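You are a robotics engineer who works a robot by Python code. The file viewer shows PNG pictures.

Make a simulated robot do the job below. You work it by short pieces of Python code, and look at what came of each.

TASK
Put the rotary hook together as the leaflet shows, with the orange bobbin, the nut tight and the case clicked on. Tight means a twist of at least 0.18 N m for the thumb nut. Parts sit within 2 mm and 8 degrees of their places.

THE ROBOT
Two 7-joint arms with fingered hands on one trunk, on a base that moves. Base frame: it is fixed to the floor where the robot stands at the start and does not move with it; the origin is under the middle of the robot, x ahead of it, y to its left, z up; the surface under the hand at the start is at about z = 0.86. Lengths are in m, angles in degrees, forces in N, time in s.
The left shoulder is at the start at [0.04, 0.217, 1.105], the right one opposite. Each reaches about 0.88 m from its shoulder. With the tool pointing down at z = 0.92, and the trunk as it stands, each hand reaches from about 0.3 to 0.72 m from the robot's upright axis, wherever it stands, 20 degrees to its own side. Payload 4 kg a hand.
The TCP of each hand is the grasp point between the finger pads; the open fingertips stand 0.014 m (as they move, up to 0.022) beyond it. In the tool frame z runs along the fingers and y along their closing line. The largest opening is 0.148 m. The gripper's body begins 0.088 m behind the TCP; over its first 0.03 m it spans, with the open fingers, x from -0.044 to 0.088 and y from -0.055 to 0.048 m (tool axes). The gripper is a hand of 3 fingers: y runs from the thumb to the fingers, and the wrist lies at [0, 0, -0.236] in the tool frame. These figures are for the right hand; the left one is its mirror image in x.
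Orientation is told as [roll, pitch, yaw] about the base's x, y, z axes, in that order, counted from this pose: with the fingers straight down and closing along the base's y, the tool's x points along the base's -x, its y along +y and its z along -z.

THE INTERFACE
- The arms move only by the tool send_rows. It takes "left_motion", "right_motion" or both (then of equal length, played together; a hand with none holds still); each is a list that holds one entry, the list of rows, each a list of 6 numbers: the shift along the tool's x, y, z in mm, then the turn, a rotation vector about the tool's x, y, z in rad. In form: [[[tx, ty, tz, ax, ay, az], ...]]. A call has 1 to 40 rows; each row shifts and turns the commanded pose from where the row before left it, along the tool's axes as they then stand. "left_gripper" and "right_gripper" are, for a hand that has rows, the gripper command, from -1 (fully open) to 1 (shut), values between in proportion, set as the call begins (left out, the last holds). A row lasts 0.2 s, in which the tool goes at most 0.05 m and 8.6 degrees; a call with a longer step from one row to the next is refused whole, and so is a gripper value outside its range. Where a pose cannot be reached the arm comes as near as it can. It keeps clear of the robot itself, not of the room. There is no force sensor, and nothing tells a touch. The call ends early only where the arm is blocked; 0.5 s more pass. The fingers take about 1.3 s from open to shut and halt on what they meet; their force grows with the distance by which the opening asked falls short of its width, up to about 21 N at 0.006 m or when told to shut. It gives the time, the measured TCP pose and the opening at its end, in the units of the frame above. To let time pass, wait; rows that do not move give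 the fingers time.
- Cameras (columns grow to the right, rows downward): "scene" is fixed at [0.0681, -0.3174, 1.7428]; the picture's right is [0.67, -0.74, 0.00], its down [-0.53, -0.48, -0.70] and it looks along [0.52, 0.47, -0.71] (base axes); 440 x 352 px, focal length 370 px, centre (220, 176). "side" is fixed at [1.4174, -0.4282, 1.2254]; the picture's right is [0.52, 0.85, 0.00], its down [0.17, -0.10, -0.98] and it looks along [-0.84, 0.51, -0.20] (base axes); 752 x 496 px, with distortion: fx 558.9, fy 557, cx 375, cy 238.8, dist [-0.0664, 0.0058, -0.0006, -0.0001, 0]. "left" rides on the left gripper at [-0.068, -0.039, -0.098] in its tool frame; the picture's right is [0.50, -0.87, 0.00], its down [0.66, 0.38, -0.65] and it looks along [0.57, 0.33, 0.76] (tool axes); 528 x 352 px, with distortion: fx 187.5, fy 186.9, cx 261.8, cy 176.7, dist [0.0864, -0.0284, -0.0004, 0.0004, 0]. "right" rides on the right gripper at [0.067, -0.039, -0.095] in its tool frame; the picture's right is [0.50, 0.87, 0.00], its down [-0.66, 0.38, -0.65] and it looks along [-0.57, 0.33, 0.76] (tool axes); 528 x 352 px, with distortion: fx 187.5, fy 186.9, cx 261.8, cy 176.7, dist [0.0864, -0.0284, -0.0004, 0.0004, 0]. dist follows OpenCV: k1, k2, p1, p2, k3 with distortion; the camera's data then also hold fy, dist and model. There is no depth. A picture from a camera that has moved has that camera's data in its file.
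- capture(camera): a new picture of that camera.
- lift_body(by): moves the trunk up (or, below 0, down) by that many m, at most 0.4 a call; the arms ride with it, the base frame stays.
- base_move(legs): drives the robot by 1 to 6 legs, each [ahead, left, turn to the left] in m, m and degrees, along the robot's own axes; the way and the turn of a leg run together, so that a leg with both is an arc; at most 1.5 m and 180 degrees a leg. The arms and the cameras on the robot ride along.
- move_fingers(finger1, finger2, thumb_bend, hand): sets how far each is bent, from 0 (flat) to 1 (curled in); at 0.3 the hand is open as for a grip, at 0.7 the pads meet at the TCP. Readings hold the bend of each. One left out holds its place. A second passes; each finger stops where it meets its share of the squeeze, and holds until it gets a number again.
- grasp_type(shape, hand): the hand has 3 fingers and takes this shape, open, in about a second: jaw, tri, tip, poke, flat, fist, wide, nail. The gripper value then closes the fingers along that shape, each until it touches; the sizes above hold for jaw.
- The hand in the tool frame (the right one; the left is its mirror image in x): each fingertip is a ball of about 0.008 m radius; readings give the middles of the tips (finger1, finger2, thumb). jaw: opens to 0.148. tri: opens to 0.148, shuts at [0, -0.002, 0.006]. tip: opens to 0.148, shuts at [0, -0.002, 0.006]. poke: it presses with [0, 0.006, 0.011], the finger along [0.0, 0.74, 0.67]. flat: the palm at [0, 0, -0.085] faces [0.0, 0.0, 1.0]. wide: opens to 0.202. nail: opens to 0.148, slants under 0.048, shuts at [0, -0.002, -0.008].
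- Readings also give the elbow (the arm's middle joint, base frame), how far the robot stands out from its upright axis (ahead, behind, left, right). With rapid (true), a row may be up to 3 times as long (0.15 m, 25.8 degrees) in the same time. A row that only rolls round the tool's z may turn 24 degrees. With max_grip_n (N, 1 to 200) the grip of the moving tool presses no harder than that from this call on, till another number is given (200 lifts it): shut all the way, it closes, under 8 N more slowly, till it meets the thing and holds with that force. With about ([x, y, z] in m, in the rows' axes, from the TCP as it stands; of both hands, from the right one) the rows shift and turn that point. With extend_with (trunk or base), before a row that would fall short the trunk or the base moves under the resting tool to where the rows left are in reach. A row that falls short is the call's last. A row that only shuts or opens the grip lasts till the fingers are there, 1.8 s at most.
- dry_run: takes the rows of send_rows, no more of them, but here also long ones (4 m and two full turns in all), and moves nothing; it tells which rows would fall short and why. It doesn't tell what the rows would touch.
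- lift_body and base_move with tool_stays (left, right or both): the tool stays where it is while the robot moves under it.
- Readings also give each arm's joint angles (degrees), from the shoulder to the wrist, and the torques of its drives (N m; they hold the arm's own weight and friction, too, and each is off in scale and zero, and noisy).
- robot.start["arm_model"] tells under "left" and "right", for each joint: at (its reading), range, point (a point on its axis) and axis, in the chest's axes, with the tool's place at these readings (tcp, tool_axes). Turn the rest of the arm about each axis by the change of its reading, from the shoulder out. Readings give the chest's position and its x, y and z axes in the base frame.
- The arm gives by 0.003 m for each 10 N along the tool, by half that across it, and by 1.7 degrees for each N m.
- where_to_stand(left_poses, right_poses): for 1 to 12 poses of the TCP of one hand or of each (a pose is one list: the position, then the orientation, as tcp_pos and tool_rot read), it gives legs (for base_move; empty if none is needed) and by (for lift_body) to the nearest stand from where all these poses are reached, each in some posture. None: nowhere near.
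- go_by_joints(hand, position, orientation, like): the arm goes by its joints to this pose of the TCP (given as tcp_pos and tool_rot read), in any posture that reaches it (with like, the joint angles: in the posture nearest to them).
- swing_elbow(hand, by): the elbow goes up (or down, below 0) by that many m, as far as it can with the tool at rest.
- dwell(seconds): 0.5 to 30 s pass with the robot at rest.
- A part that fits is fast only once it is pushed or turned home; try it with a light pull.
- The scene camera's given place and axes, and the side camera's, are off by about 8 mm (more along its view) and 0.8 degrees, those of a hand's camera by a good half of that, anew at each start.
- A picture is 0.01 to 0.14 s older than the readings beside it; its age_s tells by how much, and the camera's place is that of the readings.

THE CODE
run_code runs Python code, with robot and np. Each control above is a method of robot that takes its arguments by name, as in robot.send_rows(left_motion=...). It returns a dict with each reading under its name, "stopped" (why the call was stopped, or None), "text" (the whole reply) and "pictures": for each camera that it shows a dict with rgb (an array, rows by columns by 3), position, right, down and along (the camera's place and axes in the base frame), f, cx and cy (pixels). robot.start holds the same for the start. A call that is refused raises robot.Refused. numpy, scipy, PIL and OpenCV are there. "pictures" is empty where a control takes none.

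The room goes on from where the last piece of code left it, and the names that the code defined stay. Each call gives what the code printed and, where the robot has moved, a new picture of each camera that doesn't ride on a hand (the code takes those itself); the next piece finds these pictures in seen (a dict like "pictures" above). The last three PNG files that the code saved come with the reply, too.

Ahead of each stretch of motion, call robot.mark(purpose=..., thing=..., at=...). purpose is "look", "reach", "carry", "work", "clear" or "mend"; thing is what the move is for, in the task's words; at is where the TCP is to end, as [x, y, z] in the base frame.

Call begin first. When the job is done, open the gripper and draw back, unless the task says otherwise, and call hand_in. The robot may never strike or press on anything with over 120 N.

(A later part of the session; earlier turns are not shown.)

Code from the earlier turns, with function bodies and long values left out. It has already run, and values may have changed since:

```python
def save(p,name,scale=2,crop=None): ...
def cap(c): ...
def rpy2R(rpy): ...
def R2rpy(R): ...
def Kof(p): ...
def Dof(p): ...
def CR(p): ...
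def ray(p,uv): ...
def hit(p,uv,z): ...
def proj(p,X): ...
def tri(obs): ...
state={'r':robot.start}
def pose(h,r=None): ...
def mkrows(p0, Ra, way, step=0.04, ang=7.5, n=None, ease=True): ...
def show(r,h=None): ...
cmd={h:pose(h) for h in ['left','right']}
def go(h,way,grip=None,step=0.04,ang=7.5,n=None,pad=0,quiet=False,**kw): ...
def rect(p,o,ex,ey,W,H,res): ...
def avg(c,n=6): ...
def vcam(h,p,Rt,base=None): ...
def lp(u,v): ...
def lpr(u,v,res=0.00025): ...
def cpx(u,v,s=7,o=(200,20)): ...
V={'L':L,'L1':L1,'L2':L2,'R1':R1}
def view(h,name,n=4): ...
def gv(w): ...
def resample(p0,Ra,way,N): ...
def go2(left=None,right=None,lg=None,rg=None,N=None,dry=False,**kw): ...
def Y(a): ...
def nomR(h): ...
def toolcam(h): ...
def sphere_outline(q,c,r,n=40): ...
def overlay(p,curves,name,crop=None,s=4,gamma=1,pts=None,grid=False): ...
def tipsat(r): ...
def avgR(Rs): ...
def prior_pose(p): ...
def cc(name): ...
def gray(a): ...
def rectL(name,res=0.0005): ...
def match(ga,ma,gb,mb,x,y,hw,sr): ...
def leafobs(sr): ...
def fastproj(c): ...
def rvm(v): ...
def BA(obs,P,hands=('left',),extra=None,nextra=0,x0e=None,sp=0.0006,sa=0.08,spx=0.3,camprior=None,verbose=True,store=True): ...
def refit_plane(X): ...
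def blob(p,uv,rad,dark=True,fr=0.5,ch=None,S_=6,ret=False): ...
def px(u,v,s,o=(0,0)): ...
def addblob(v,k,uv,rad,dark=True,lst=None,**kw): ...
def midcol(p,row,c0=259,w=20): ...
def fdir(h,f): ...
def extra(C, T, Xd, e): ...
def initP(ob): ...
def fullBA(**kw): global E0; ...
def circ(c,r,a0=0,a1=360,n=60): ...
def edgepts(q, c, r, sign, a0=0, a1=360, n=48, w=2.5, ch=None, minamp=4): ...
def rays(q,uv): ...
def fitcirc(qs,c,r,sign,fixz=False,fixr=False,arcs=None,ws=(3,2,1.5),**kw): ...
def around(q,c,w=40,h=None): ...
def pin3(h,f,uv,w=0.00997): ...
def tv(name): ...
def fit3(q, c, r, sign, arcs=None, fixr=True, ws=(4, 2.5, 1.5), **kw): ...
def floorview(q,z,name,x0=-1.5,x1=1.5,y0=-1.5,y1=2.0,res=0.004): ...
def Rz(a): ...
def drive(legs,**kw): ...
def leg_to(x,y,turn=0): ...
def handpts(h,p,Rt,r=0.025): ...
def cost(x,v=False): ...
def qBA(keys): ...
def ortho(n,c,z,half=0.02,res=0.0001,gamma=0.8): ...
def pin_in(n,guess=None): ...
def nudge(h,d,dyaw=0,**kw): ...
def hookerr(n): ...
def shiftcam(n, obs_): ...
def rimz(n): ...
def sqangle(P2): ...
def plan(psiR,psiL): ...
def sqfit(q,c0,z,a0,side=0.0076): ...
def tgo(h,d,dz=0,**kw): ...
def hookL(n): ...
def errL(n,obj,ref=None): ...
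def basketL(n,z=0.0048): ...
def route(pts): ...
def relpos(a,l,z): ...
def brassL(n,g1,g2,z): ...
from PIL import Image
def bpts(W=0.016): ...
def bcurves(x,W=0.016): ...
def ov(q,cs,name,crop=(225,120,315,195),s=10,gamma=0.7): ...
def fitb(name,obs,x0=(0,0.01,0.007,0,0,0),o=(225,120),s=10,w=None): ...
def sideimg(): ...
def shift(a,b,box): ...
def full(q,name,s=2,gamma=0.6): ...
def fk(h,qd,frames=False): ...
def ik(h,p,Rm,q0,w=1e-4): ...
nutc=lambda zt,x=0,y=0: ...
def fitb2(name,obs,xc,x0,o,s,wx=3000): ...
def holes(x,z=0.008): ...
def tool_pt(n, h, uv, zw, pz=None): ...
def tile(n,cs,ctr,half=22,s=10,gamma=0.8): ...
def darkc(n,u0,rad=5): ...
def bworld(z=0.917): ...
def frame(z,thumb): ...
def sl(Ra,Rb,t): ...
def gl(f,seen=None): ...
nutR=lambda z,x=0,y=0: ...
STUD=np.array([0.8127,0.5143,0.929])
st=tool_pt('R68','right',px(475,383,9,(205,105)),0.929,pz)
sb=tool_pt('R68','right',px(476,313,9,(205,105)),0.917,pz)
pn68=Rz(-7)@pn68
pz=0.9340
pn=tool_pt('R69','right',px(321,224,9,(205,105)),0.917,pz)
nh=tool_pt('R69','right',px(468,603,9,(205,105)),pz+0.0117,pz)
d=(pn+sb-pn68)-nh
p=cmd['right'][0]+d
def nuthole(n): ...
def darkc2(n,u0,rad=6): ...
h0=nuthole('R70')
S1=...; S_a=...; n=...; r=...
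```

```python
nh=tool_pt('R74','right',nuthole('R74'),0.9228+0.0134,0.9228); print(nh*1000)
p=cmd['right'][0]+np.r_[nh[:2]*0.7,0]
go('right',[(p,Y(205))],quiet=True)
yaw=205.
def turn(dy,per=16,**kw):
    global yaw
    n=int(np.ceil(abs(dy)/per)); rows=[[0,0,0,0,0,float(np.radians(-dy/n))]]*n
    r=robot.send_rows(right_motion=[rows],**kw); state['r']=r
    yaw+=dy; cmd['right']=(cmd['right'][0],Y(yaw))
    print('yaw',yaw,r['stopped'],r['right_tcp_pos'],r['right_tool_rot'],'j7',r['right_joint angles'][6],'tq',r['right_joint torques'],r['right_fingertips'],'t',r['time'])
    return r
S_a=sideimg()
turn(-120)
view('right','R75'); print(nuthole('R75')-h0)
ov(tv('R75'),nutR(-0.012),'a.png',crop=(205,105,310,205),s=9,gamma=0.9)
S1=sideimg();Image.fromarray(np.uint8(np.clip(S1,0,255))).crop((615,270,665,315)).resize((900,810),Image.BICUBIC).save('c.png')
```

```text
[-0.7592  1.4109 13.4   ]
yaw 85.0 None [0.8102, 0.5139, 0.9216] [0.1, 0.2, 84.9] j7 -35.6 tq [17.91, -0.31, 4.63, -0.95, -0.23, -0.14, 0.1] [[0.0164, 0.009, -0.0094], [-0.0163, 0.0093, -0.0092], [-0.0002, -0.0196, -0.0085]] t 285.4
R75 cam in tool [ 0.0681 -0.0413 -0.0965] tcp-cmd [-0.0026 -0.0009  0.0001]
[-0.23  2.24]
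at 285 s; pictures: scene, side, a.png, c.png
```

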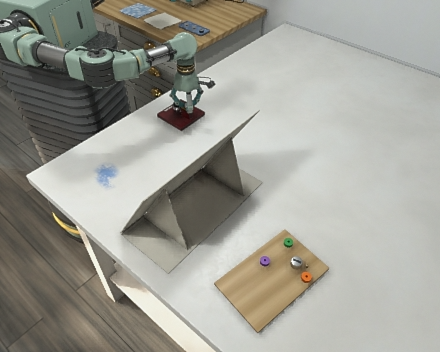

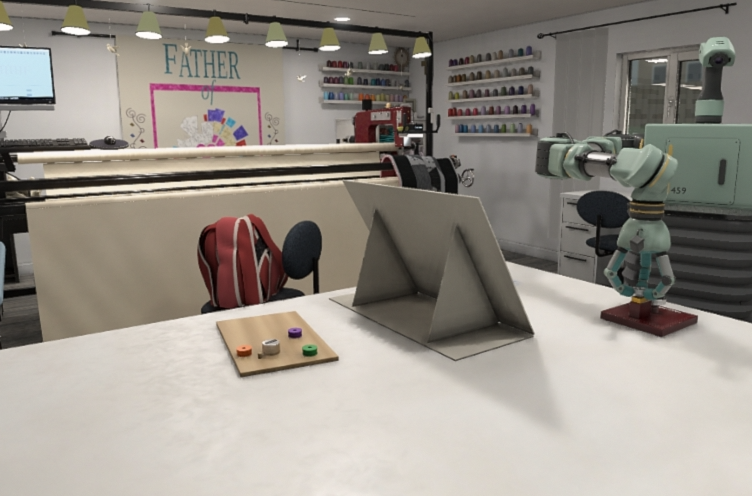

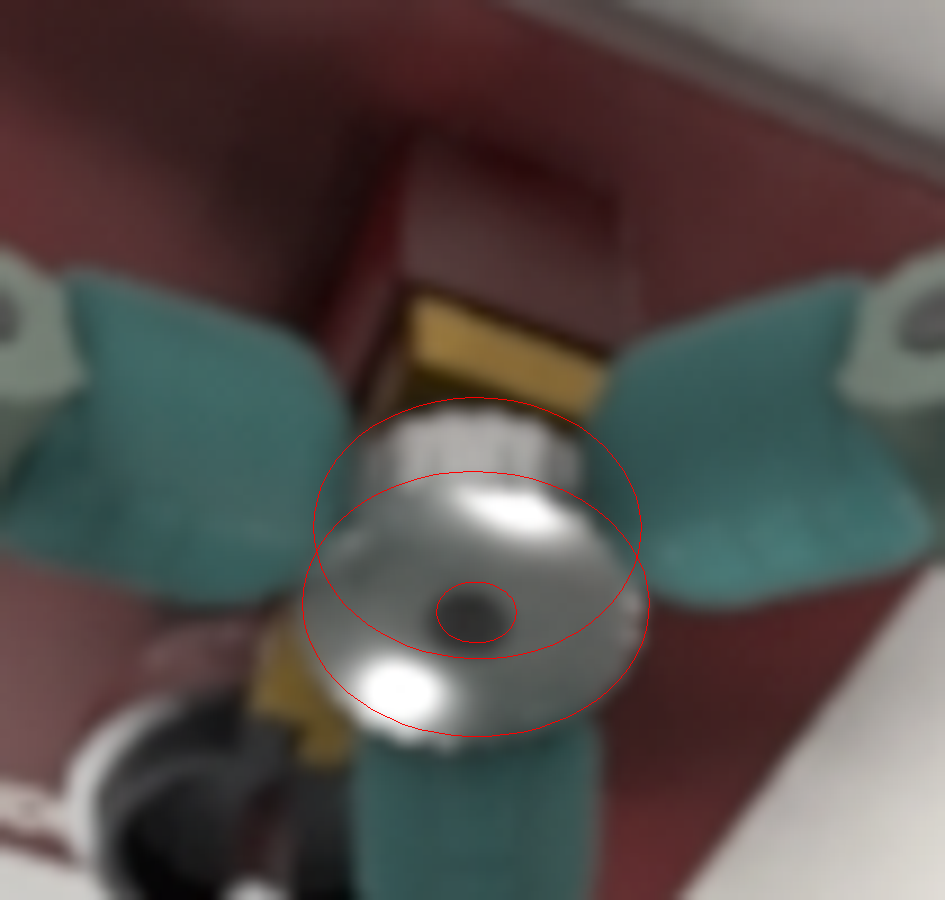

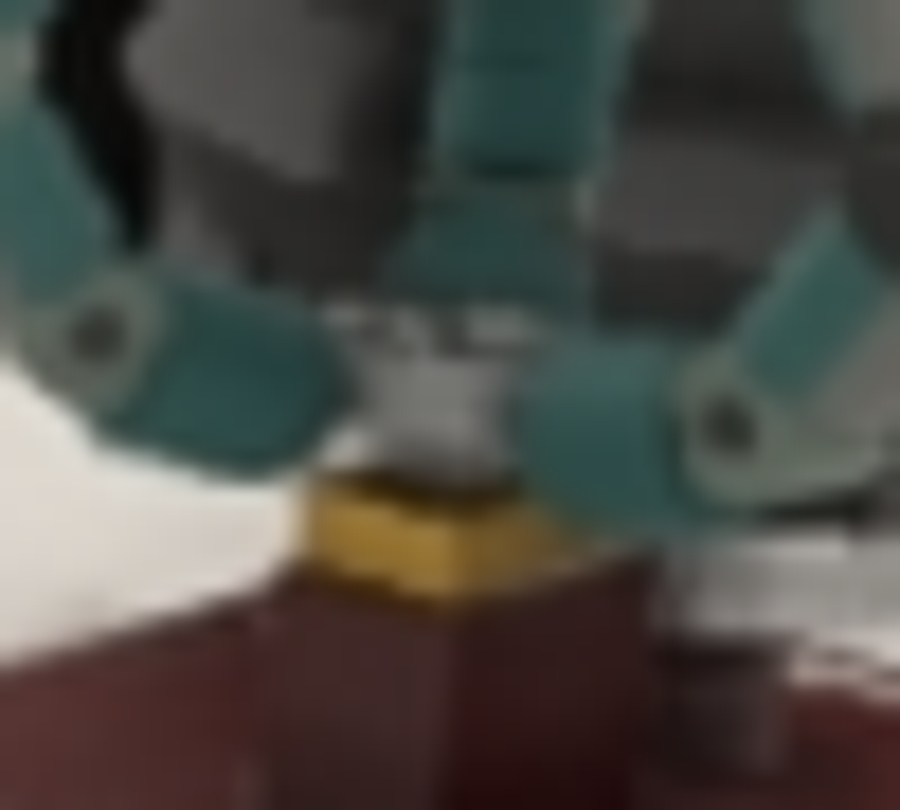

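```python
SS={'s205':S_a,'s85':S1}
turn(-120)
view('right','R76'); print(nuthole('R76')-h0); SS['s-35']=sideimg()
turn(-88)
view('right','R77'); print(nuthole('R77')-h0); SS['s-123']=sideimg()
ov(tv('R77'),nutR(-0.012),'a.png',crop=(205,105,310,205),s=9,gamma=0.9)
def strip(keys,name,box=(626,278,654,306),s=14):
    Image.fromarray(np.hstack([np.array(Image.fromarray(np.uint8(np.clip(SS[k],0,255))).crop(box).resize(((box[2]-box[0])*s,(box[3]-box[1])*s),Image.BICUBIC)) for k in keys])).save(name)
strip(list(SS),'c.png')
```

```text
yaw -35.0 None [0.8137, 0.5142, 0.9216] [-0.2, 0.2, -35.1] j7 76.1 tq [18.26, 1.33, 4.36, -0.18, -0.12, 0.64, 0.13] [[0.0164, 0.009, -0.0094], [-0.0163, 0.0093, -0.0092], [-0.0002, -0.0196, -0.0085]] t 287.5
R76 cam in tool [ 0.0668 -0.0383 -0.0962] tcp-cmd [ 0.0009 -0.0006  0.0001]
[-0.55  2.38]
yaw -123.0 None [0.8129, 0.5128, 0.9216] [-0.2, -0.2, -123.1] j7 159.4 tq [16.97, -0.09, 3.54, 0.92, 0.09, 0.75, 0.07] [[0.0164, 0.009, -0.0094], [-0.0162, 0.0093, -0.0082], [0.0, -0.0194, -0.0087]] t 289.3
R77 cam in tool [ 0.068  -0.0388 -0.0968] tcp-cmd [ 0.0001 -0.002   0.0001]
[0.18 1.3 ]
at 289 s; pictures: scene, side, a.png, c.png
```

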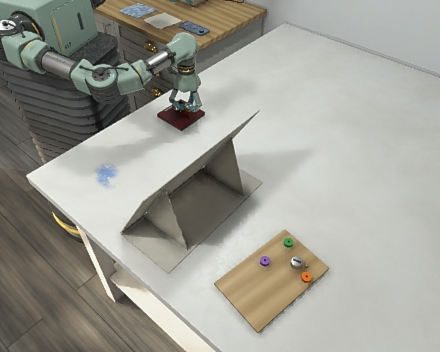

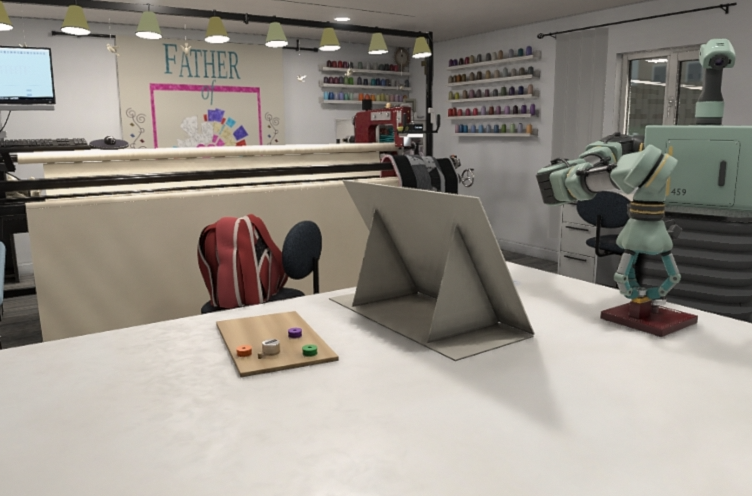

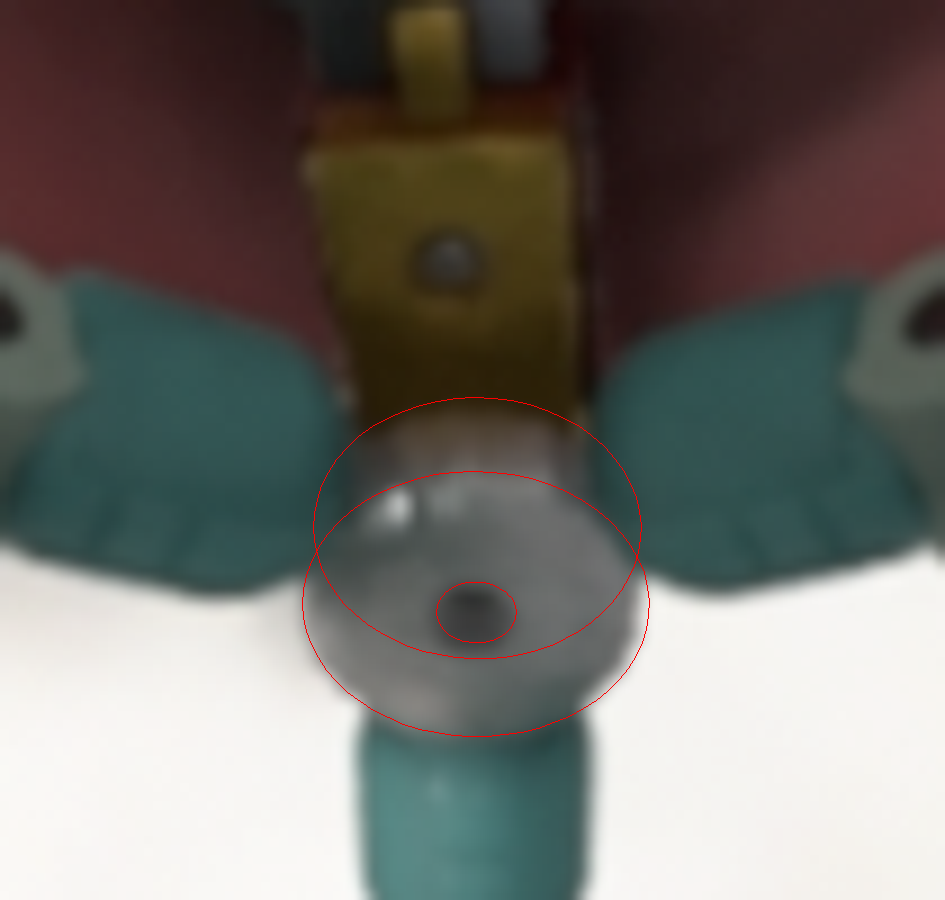

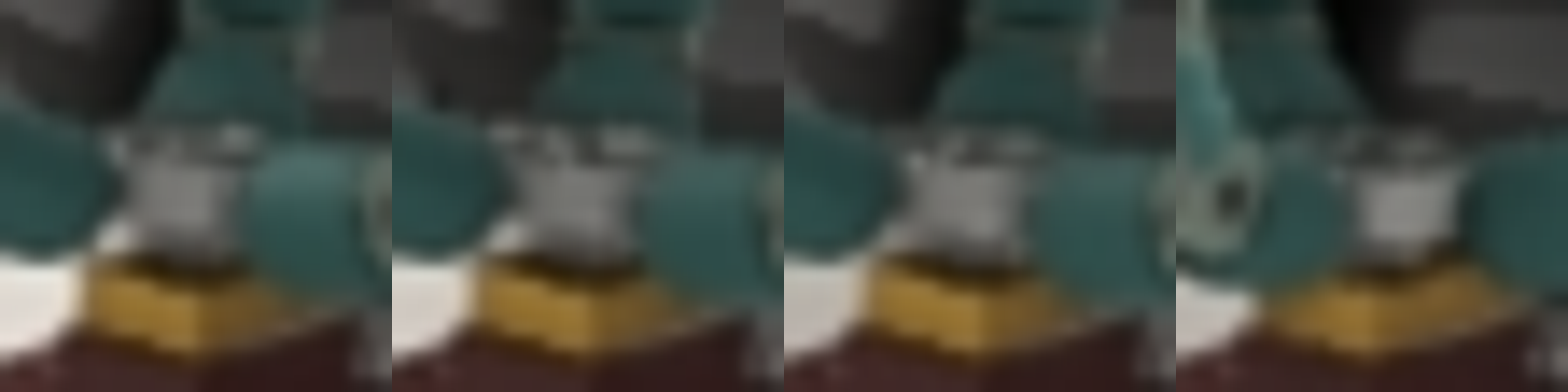

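```python
def back(to=205,dz=-0.001,w=0.036):
    global yaw
    dy=to-yaw; n=int(np.ceil(dy/23))
    rows=[[0,0,0,0,0,0],[0,0,float(-dz*1000),0,0,0]]+[[0,0,0,0,0,float(np.radians(-dy/n))]]*n
    r=robot.send_rows(right_motion=[rows],right_gripper=float(gv(w))); state['r']=r
    yaw=to; cmd['right']=(cmd['right'][0]+[0,0,dz],Y(yaw))
    print('back',r['stopped'],r['right_tcp_pos'],r['right_tool_rot'],'j7',r['right_joint angles'][6],'tq',r['right_joint torques'],r['right_fingertips'],'t',r['time'])
back()
view('right','R78'); print(nuthole('R78')-h0); SS['b1']=sideimg()
ov(tv('R78'),nutR(-0.012),'a.png',crop=(205,105,310,205),s=9,gamma=0.9)
tgo('right',[0,0,0],grip=1,max_grip_n=8)
print(state['r']['right_fingertips'])
turn(-328,per=20)
view('right','R79'); print(nuthole('R79')-h0); SS['e2']=sideimg()
ov(tv('R79'),nutR(-0.012),'b.png',crop=(205,105,310,205),s=9,gamma=0.9)
strip(['s205','b1','s-123','e2'],'c.png')
```

```text
back None [0.8145, 0.5136, 0.9192] [0.1, -0.3, -154.9] j7 -150.6 tq [18.71, 0.77, 4.02, -2.41, 0.15, 0.38, -0.04] [[0.0219, 0.0134, -0.008], [-0.023, 0.0135, -0.0077], [0.0005, -0.025, -0.0085]] t 294.2
R78 cam in tool [ 0.0652 -0.0389 -0.0969] tcp-cmd [ 0.0017 -0.0012 -0.0013]
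[0.11 3.68]
right [0.813, 0.513, 0.9194] [0.0, -0.4, -154.9] w 0.0227 j [98.8, 8.8, -107.8, 72.4, -104.4, 92.2, -150.7] el [0.5436, 0.5867, 1.2138]
t 295.3 stopped None base [0.6293, 1.0538, -69.4] chest [0.6327, 1.0446, 1.1662]
[[0.0166, 0.0085, -0.0088], [-0.0145, 0.0089, -0.009], [0.0007, -0.0189, -0.0092]]
yaw -123 None [0.8131, 0.514, 0.9201] [-0.2, -0.3, -122.9] j7 161.5 tq [18.97, 0.56, 4.98, 0.56, 0.05, 0.64, 0.09] [[0.0164, 0.0101, -0.0089], [-0.0156, 0.0087, -0.0081], [0.0007, -0.0189, -0.0092]] t 299.2
R79 cam in tool [ 0.0668 -0.039  -0.0955] tcp-cmd [ 0.0003 -0.0008 -0.0004]
[0.57 3.32]
at 299 s; pictures: scene, side, a.png, b.png, c.png
```

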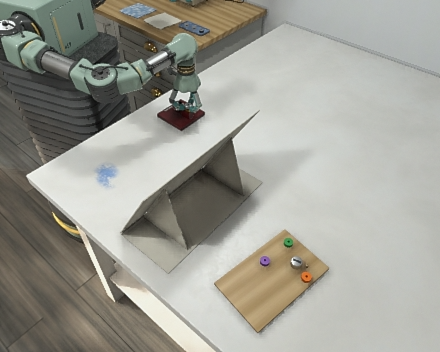

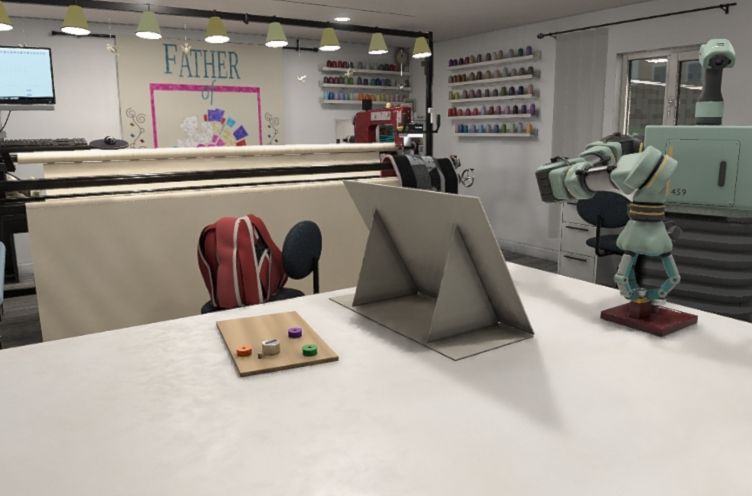

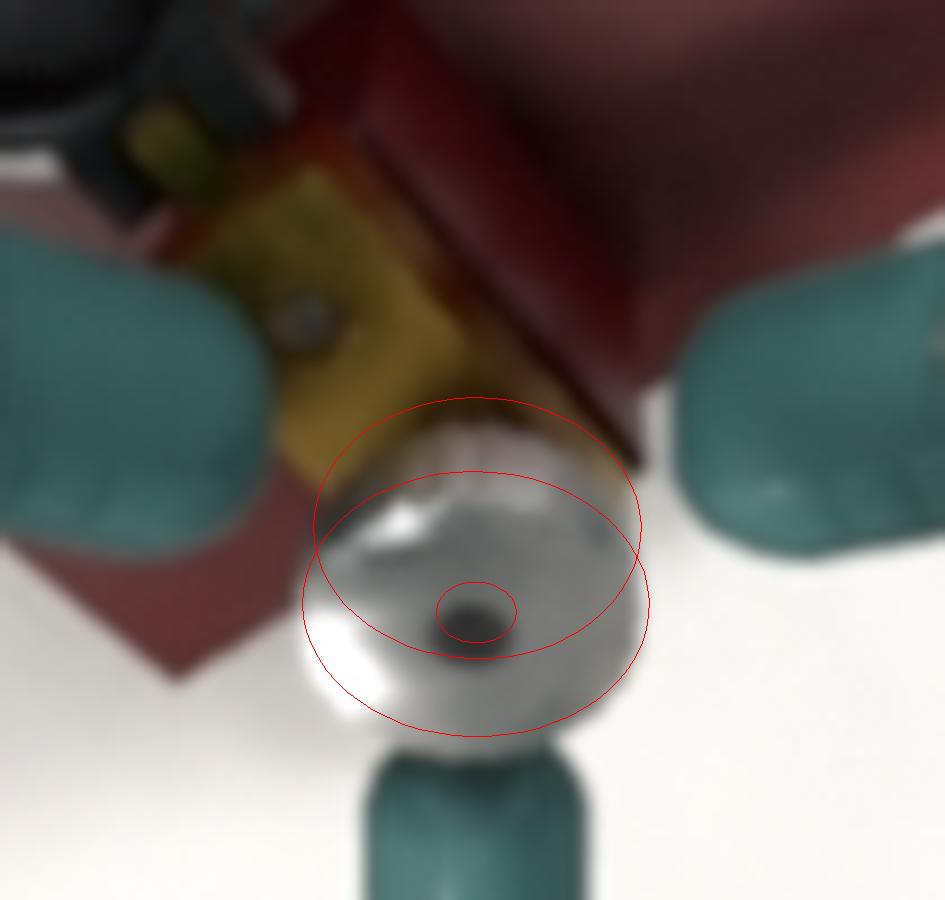

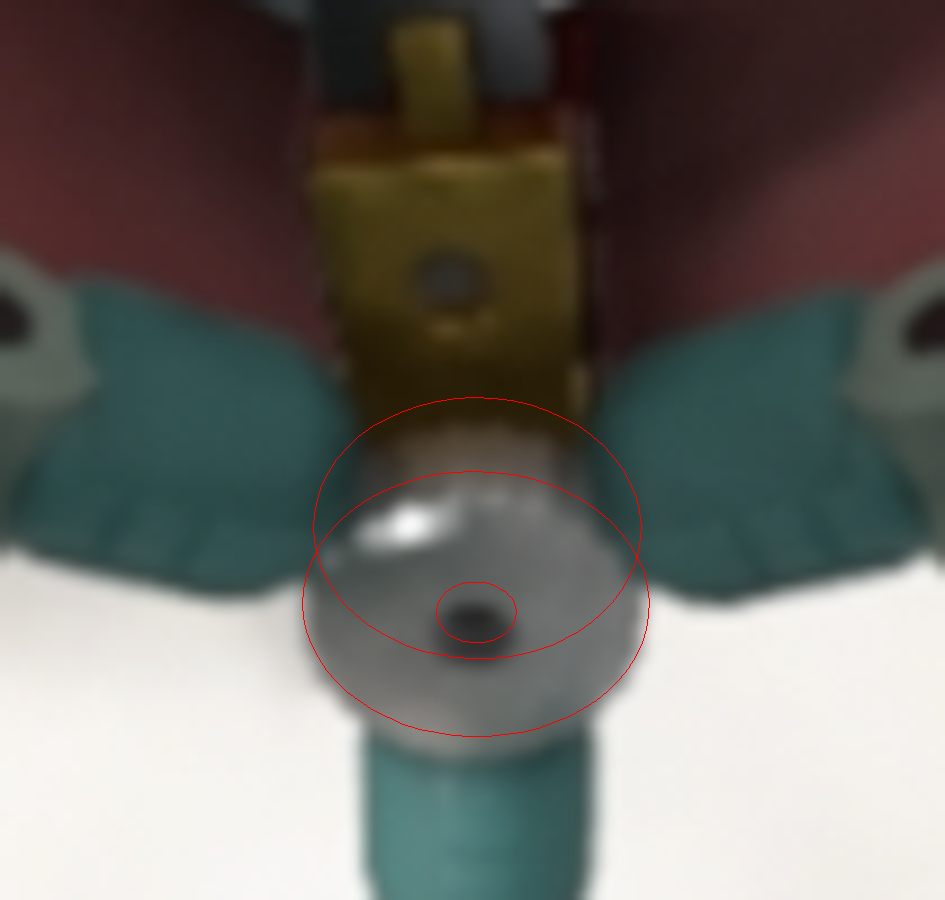

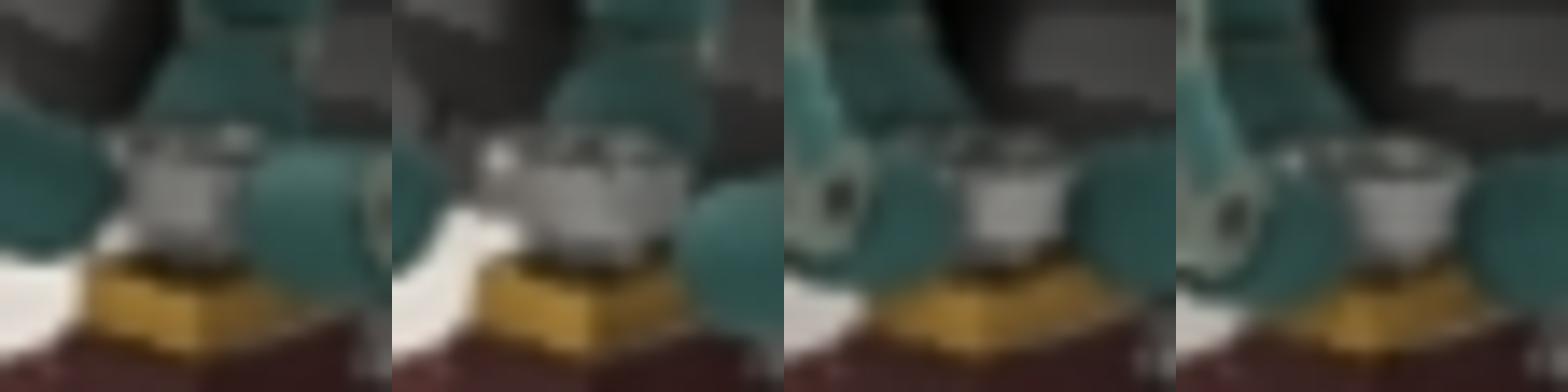

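```python
def stroke(tag,dz,force=8):
    back(dz=dz)
    SS['b'+tag]=sideimg(); view('right','Rb'+tag)
    tgo('right',[0,0,0],grip=1,max_grip_n=force,quiet=True)
    r=turn(-328,per=20)
    view('right','Re'+tag); SS['e'+tag]=sideimg()
    print('nut drop px',shift(SS['b1'],SS['b'+tag],(633,286,648,293)), nuthole('Re'+tag)-h0)
    return r
r=stroke('3',-0.0005)
if r['right_joint torques'][6]<0.2: r=stroke('4',-0.0005)
strip([k for k in ['b1','b3','b4'] if k in SS],'a.png'); strip([k for k in ['s-123','e2','e3','e4'] if k in SS],'c.png')
ov(tv('Re4' if 'Re4' in V else 'Re3'),nutR(-0.012),'b.png',crop=(205,105,310,205),s=9,gamma=0.9)
```

```text
back None [0.8127, 0.514, 0.9206] [0.0, -0.3, -154.9] j7 -150.7 tq [18.44, 1.11, 4.44, -2.17, 0.14, 0.2, 0.0] [[0.0217, 0.0126, -0.0076], [-0.0234, 0.0132, -0.0079], [-0.0005, -0.026, -0.0095]] t 304.0
Rb3 cam in tool [ 0.0657 -0.0386 -0.0957] tcp-cmd [-0.0001 -0.0008  0.0006]
yaw -123 None [0.8132, 0.5143, 0.9178] [-0.3, -0.2, -122.9] j7 161.8 tq [19.27, 0.18, 4.93, 1.19, -0.01, 0.57, 0.12] [[0.017, 0.0103, -0.0076], [-0.015, 0.009, -0.0074], [0.0003, -0.019, -0.0093]] t 309.1
Re3 cam in tool [ 0.0658 -0.0385 -0.0967] tcp-cmd [ 0.0004 -0.0005 -0.0022]
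nut drop px [-0.08  0.36] [0.48 2.89]
back None [0.8127, 0.5146, 0.9179] [0.2, -0.1, -154.8] j7 -150.4 tq [19.3, -0.26, 3.8, -1.4, 0.05, 0.18, 0.0] [[0.0221, 0.0135, -0.008], [-0.0215, 0.0134, -0.0082], [0.0005, -0.0261, -0.0082]] t 313.9
Rb4 cam in tool [ 0.0665 -0.0376 -0.0967] tcp-cmd [-0.0001 -0.0002 -0.0016]
yaw -123 None [0.8131, 0.5147, 0.9185] [-0.2, -0.3, -122.6] j7 162.1 tq [18.41, 1.78, 4.29, 0.28, -0.08, 0.5, 0.06] [[0.0162, 0.0091, -0.0095], [-0.0157, 0.0077, -0.009], [-0.0005, -0.0184, -0.0089]] t 319.3
Re4 cam in tool [ 0.0649 -0.0374 -0.097 ] tcp-cmd [ 0.0003 -0.0001 -0.001 ]
nut drop px [-0.18  1.01] [0.6  2.82]
at 319 s; pictures: scene, side, a.png, c.png, b.png
```

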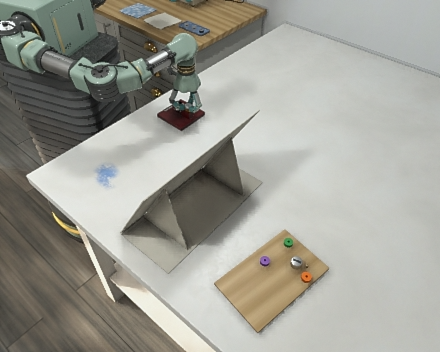

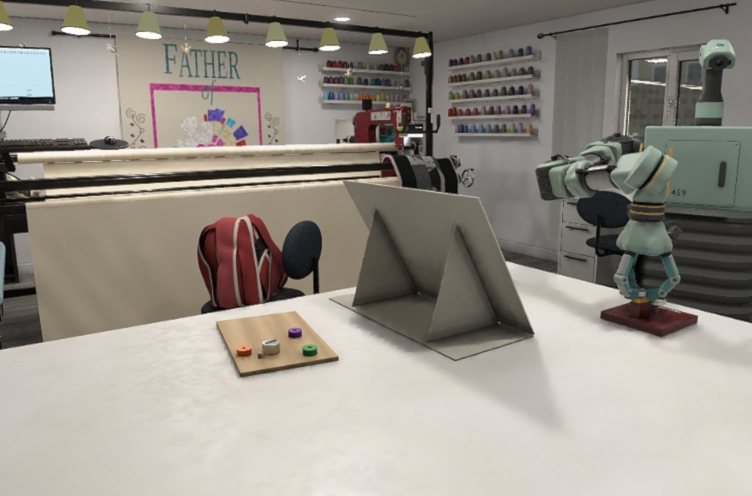

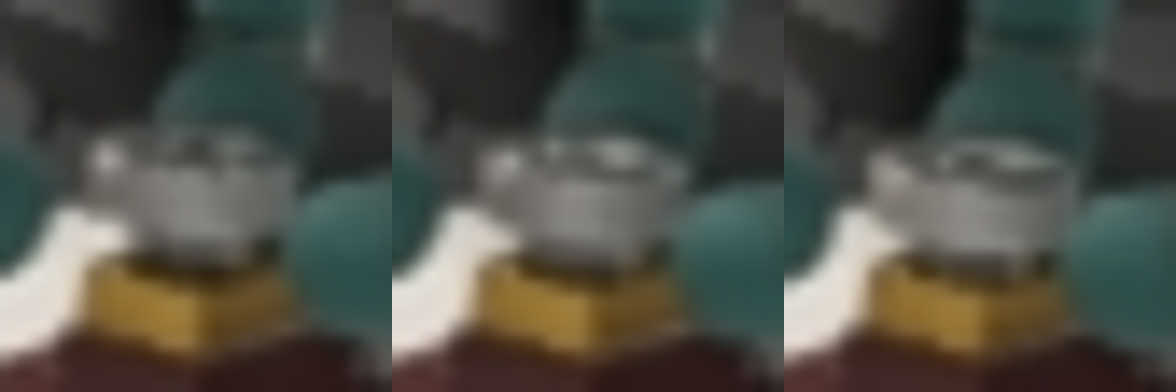

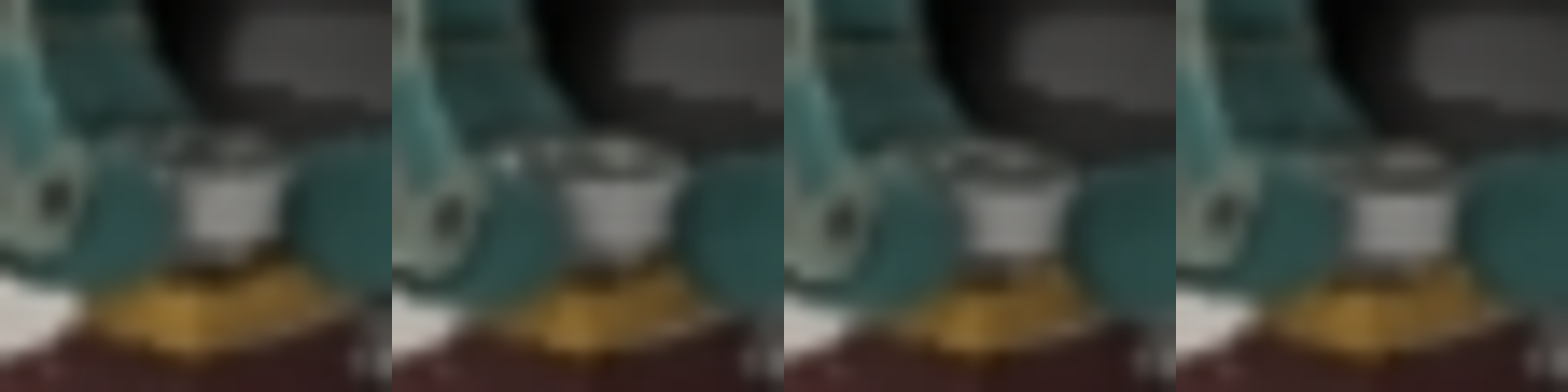

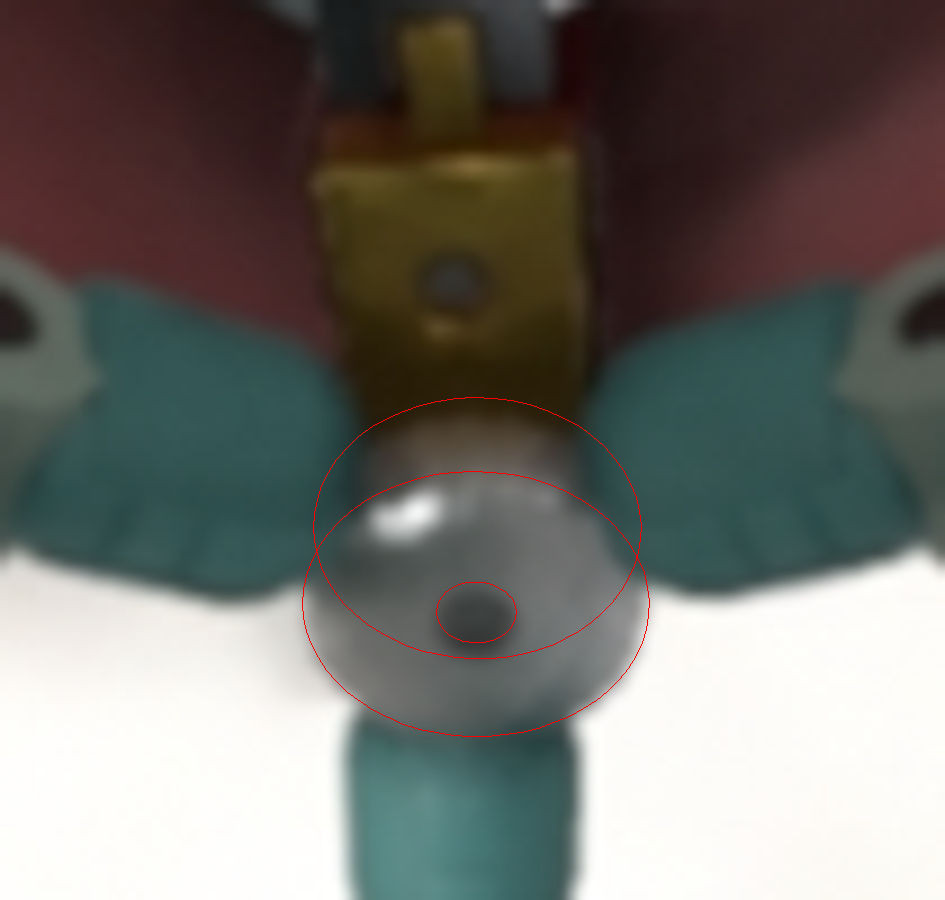

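```python
for a_,b_ in [('R77','R79'),('R79','Re3'),('Re3','Re4')]:
    A=np.float32(V[a_]['rgb']);B=np.float32(V[b_]['rgb'])
    print(a_,b_,'far',shift(A,B,(238,192,278,225)),'L',shift(A,B,(200,128,236,176)),'R',shift(A,B,(282,128,320,176)),'pin',shift(A,B,(246,118,266,142)))
tq=[]
for i in range(4):
    r=robot.dwell(seconds=0.5); tq.append(r['right_joint torques'])
state['r']=r
print(np.round(tq,2)); print(r['right_tool_rot'],r['right_joint angles'])
T4=[np.array(Image.fromarray(np.uint8(255*(np.clip(V[n]['rgb'],0,255)/255.)**0.7)).crop((190,110,325,235)).resize((675,625),Image.BICUBIC)) for n in ['Re3','Re4']]
Image.fromarray(np.hstack(T4)).save('a.png')
```

```text
R77 R79 far [ 0.34 -0.11] L [0.89 0.24] R [-0.03  0.9 ] pin [-0.55  1.8 ]
R79 Re3 far [0.36 0.13] L [0.3  0.13] R [-0.12 -0.3 ] pin [-2.8   0.95]
Re3 Re4 far [-1.88  0.66] L [0.26 0.15] R [-0.52 -0.48] pin [-4.98 -0.21]
[[18.48  1.66  3.59  0.07 -0.03  0.58 -0.01]
 [18.2   1.05  3.95  0.24 -0.22  0.62  0.16]
 [18.05  1.03  4.47  0.49 -0.21  0.55  0.09]
 [17.99  1.17  3.94  0.79 -0.08  0.55  0.06]]
[-0.3, -0.4, -122.4] [82.4, 9.4, -76.9, 72.4, -143.8, 122.9, 161.9]
at 321 s; pictures: scene, side, a.png
```

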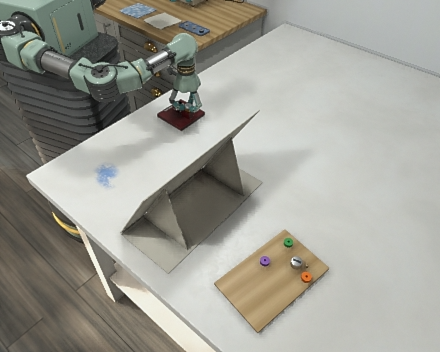

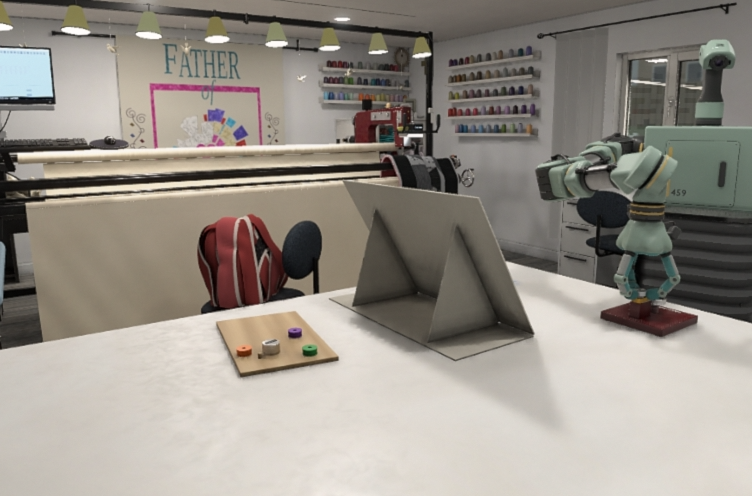

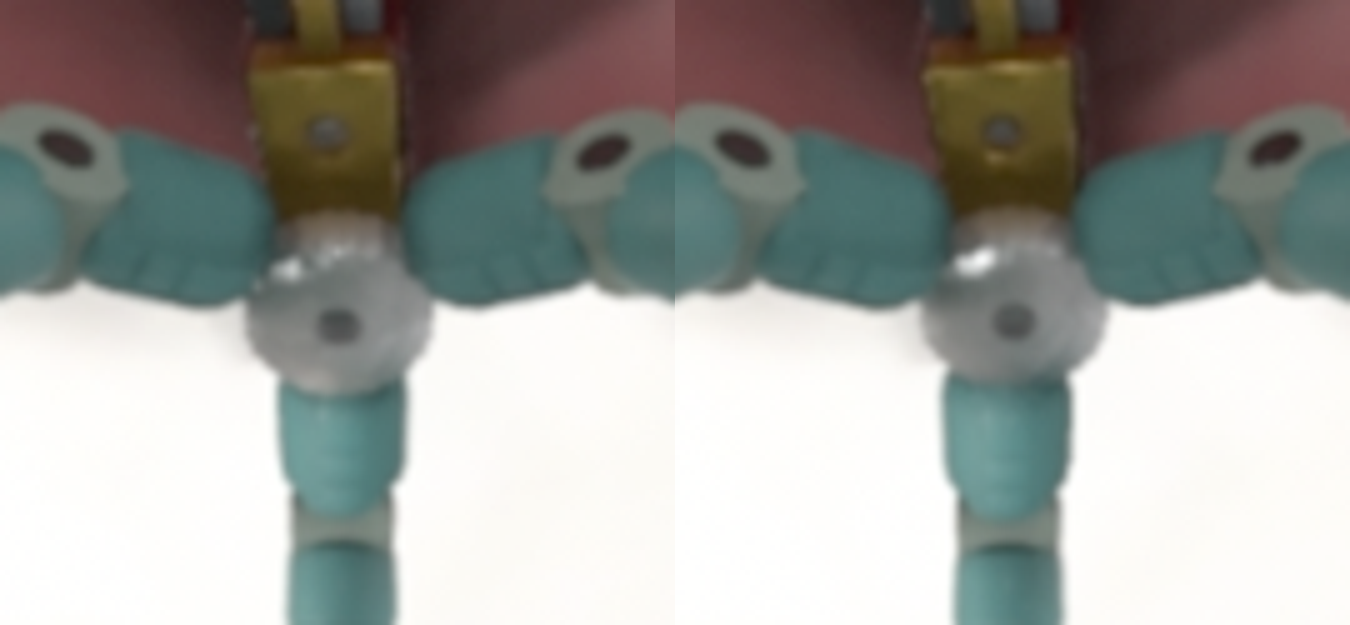

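```python
back(dz=-0.0005)
SS['b5']=sideimg(); view('right','Rb5')
print('nut drop px',shift(SS['b1'],SS['b5'],(633,286,648,293)))
tgo('right',[0,0,0],grip=1,max_grip_n=10,quiet=True)
view('right','Rg5'); print(state['r']['right_fingertips'],state['r']['right_joint torques'])
def fing(n,ref):
    A=np.float32(V[ref]['rgb']);B=np.float32(V[n]['rgb'])
    return 'far',shift(A,B,(240,192,276,225)),'L',shift(A,B,(200,132,232,172)),'R',shift(A,B,(286,132,320,172))
for k in range(4):
    r=turn(-82,per=17)
    view('right',f'Rq5{k}'); print(fing(f'Rq5{k}','Rg5'))
    if r['right_joint torques'][6]>0.22: break
SS['e5']=sideimg()
strip(['b1','b3','b4','b5'],'a.png')
T4=[np.array(Image.fromarray(np.uint8(255*(np.clip(V[n]['rgb'],0,255)/255.)**0.7)).crop((190,110,325,235)).resize((675,625),Image.BICUBIC)) for n in ['Rg5',f'Rq5{k}']]
Image.fromarray(np.hstack(T4)).save('b.png')
```

```text
back None [0.8132, 0.5137, 0.9173] [0.1, -0.2, -154.5] j7 -150.6 tq [18.49, -0.04, 4.38, -2.0, 0.05, 0.26, 0.0] [[0.0222, 0.0126, -0.0081], [-0.0227, 0.0124, -0.0087], [0.0, -0.0261, -0.0078]] t 326.1
Rb5 cam in tool [ 0.0669 -0.0384 -0.096 ] tcp-cmd [ 0.0004 -0.0011 -0.0017]
nut drop px [-0.11  1.08]
Rg5 cam in tool [ 0.0673 -0.04   -0.0952] tcp-cmd [-0.0002 -0.0024 -0.0006]
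[[0.0162, 0.0087, -0.0092], [-0.0154, 0.0087, -0.008], [0.0005, -0.0189, -0.0095]] [18.98, -0.35, 4.96, -1.42, 0.56, 0.5, -0.03]
yaw 123 None [0.8119, 0.5109, 0.919] [0.1, 0.0, 123.3] j7 -69.7 tq [18.97, -1.63, 5.08, -1.3, 0.63, 0.26, 0.18] [[0.0136, 0.0088, -0.0088], [-0.0128, 0.0108, -0.0092], [-0.0001, -0.0195, -0.0091]] t 329.2
Rq50 cam in tool [ 0.0664 -0.0402 -0.0954] tcp-cmd [-0.0009 -0.0039 -0.    ]
('far', array([3.9 , 3.99]), 'L', array([-13.51, -16.13]), 'R', array([-1.41,  3.07]))
yaw 41 None [0.8131, 0.5145, 0.9183] [0.2, 0.2, 41.5] j7 9.8 tq [18.35, 0.78, 4.37, -1.56, -0.7, 0.09, 0.22] [[0.0157, 0.0075, -0.0087], [-0.0152, 0.0092, -0.008], [0.0, -0.0192, -0.0104]] t 330.8
Rq51 cam in tool [ 0.0675 -0.0383 -0.0971] tcp-cmd [ 0.0003 -0.0003 -0.0007]
('far', array([-0.12, 22.29]), 'L', array([-2.69,  0.49]), 'R', None)
yaw -41 None [0.8143, 0.5134, 0.9181] [-0.2, -0.1, -40.4] j7 88.1 tq [19.14, 1.92, 3.81, -0.89, -0.43, 0.92, 0.22] [[0.0155, 0.0104, -0.0086], [-0.0155, 0.007, -0.0078], [-0.0003, -0.0192, -0.0093]] t 332.4
Rq52 cam in tool [ 0.0687 -0.0387 -0.098 ] tcp-cmd [ 0.0015 -0.0014 -0.0009]
('far', array([-1.71, -0.59]), 'L', array([19.16,  4.61]), 'R', array([1.44, 1.  ]))
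yaw -123 None [0.8115, 0.5134, 0.9182] [-0.1, -0.5, -122.7] j7 162.6 tq [17.59, -0.35, 4.03, 1.26, 0.26, 0.77, 0.07] [[0.0154, 0.0103, -0.0079], [-0.0148, 0.0073, -0.0075], [-0.0003, -0.0192, -0.0093]] t 334.0
Rq53 cam in tool [ 0.0662 -0.039  -0.0968] tcp-cmd [-0.0013 -0.0014 -0.0008]
('far', array([-1.11, -0.72]), 'L', array([ 2.22, -0.76]), 'R', array([0.78, 0.42]))
at 334 s; pictures: scene, side, a.png, b.png
```

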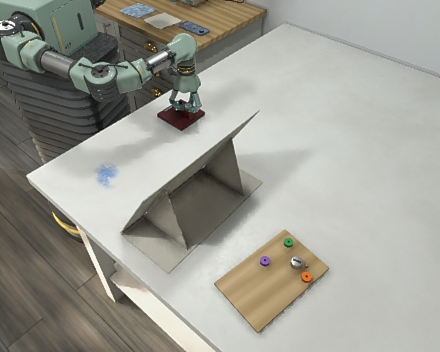

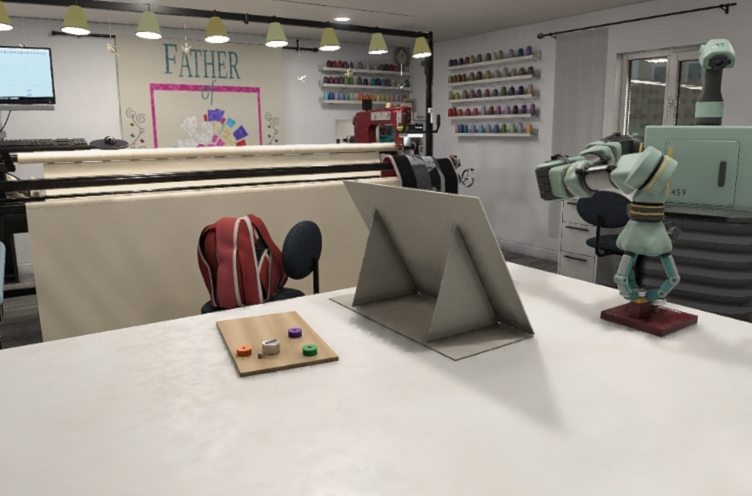

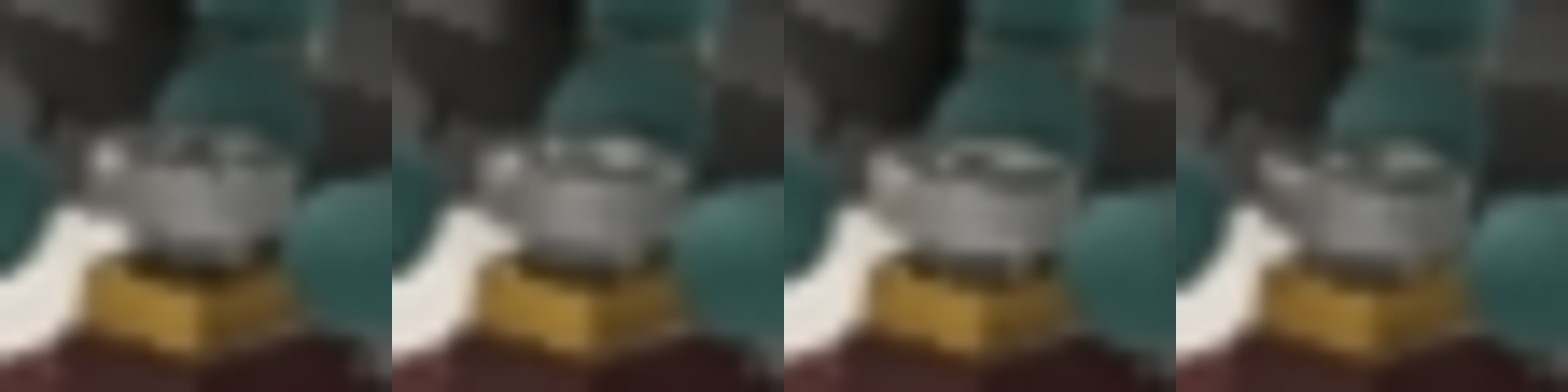

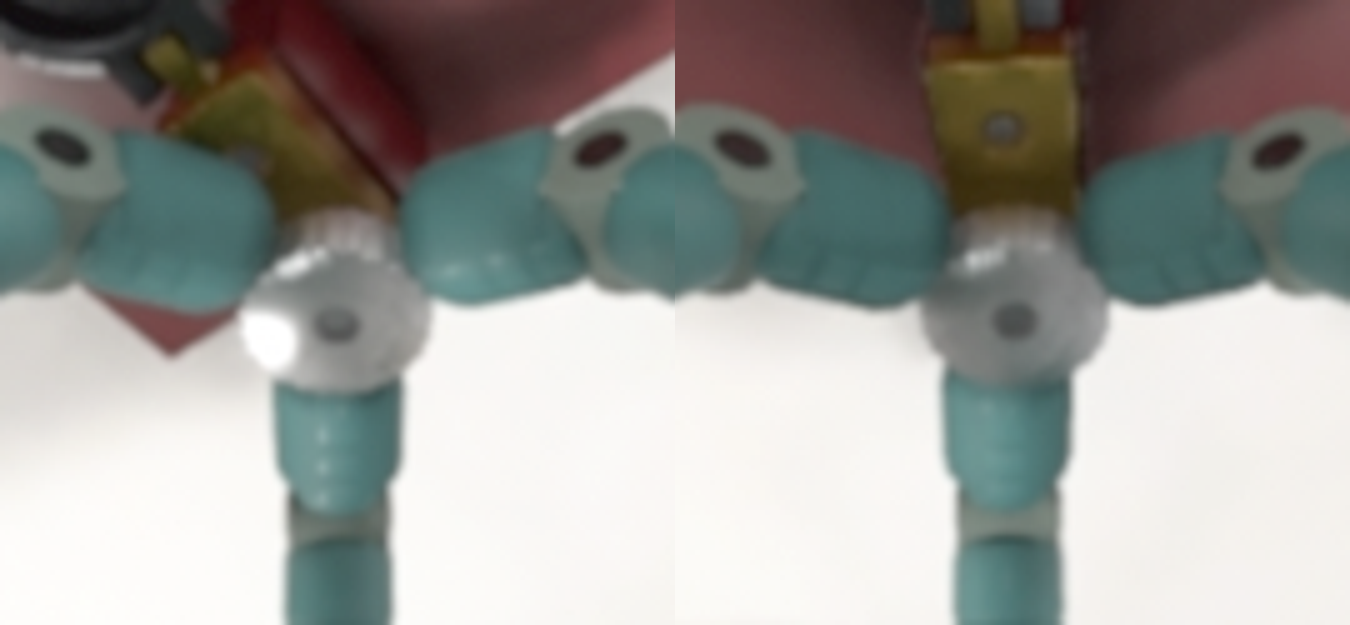

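```python
back(to=40,dz=0.0)
SS['b6']=sideimg(); view('right','Rb6')
def tqs(n=3):
    t=[state['r']['right_joint torques']]
    for i in range(n):
        c=robot.dwell(seconds=0.5); t.append(c['right_joint torques']); state['r']=c
    return np.round(np.array(t)[:,6],2),np.round(np.mean(t,0),2)
c=robot.capture(camera='right'); print([k for k in c])
tgo('right',[0,0,0],grip=1,max_grip_n=200,pad=2)
view('right','Rg6'); print(state['r']['right_fingertips'],state['r']['right_bend'],state['r']['right_joint torques'])
for k in range(4):
    r=turn(-6,per=2)
    view('right',f'Rq6{k}'); print(fing(f'Rq6{k}','Rg6'))
    if r['right_joint torques'][6]>0.5: break
T4=[np.array(Image.fromarray(np.uint8(255*(np.clip(V[n]['rgb'],0,255)/255.)**0.7)).crop((190,110,325,235)).resize((675,625),Image.BICUBIC)) for n in ['Rg6',f'Rq6{k}']]
Image.fromarray(np.hstack(T4)).save('b.png')
```

```text
back None [0.8132, 0.5148, 0.9179] [-0.1, 0.3, 40.4] j7 10.9 tq [19.03, 0.78, 4.25, -1.04, -0.06, 0.22, 0.0] [[0.0232, 0.012, -0.0078], [-0.0221, 0.0132, -0.0073], [-0.0001, -0.026, -0.0076]] t 337.4
Rb6 cam in tool [ 0.0688 -0.0406 -0.0963] tcp-cmd [ 0.0004 -0.     -0.0011]
['stopped', 'text', 'taken', 'pictures']
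right [0.813, 0.5134, 0.9176] [0.0, 0.2, 40.4] w 0.0219 j [93.1, 10.0, -97.4, 72.5, -116.9, 101.6, 11.2] el [0.5376, 0.5819, 1.1823]
t 339.1 stopped None base [0.6292, 1.0538, -69.4] chest [0.6323, 1.0454, 1.165]
Rg6 cam in tool [ 0.0683 -0.0383 -0.0954] tcp-cmd [ 0.0002 -0.0014 -0.0014]
[[0.0164, 0.0083, -0.0084], [-0.0156, 0.0104, -0.0097], [-0.0007, -0.0195, -0.0088]] [0.71, 0.71, 0.57] [21.42, -0.22, 5.7, -1.46, -0.24, 0.17, 0.0]
yaw 34 None [0.8128, 0.5134, 0.9179] [0.2, 0.3, 34.5] j7 16.5 tq [21.18, -0.37, 7.14, -1.1, -0.22, -0.23, 0.12] [[0.0157, 0.0068, -0.0089], [-0.0156, 0.0104, -0.0097], [-0.0007, -0.0195, -0.0088]] t 340.3
Rq60 cam in tool [ 0.0669 -0.0384 -0.0953] tcp-cmd [-0.     -0.0014 -0.0011]
('far', array([ 1.71, -3.08]), 'L', array([ 0.2 , -0.04]), 'R', array([-0.73, -1.13]))
yaw 28 None [0.8129, 0.5136, 0.9189] [0.0, 0.2, 28.5] j7 22.5 tq [21.04, -0.36, 6.35, -1.08, -0.46, -0.07, 0.18] [[0.015, 0.0091, -0.0091], [-0.016, 0.0076, -0.0098], [-0.0007, -0.0195, -0.0088]] t 341.2
Rq61 cam in tool [ 0.0689 -0.0376 -0.0949] tcp-cmd [ 0.0001 -0.0012 -0.0001]
('far', array([ 4.32, -4.66]), 'L', array([0.84, 0.02]), 'R', array([0.18, 0.78]))
yaw 22 None [0.8128, 0.5136, 0.9192] [0.1, 0.4, 22.7] j7 27.9 tq [22.06, 1.09, 5.89, -1.27, -0.39, 0.25, 0.14] [[0.0146, 0.0068, -0.0095], [-0.0154, 0.0095, -0.0102], [-0.0007, -0.0195, -0.0088]] t 342.5
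Rq62 cam in tool [ 0.0668 -0.0394 -0.0944] tcp-cmd [-0.     -0.0012  0.0002]
('far', array([0.76, 0.87]), 'L', array([1.5 , 0.48]), 'R', array([-0.31,  0.24]))
yaw 16 None [0.8127, 0.5136, 0.9194] [0.0, 0.3, 16.9] j7 33.7 tq [21.51, 1.97, 5.31, -1.02, -0.43, 0.44, 0.22] [[0.0153, 0.0071, -0.0085], [-0.0154, 0.0105, -0.0104], [-0.0007, -0.0195, -0.0088]] t 343.6
Rq63 cam in tool [ 0.0685 -0.0388 -0.0956] tcp-cmd [-0.0001 -0.0012  0.0004]
('far', array([ 1.94, -2.68]), 'L', array([2.22, 1.  ]), 'R', array([-0.85, -0.58]))
at 344 s; pictures: scene, side, b.png
```

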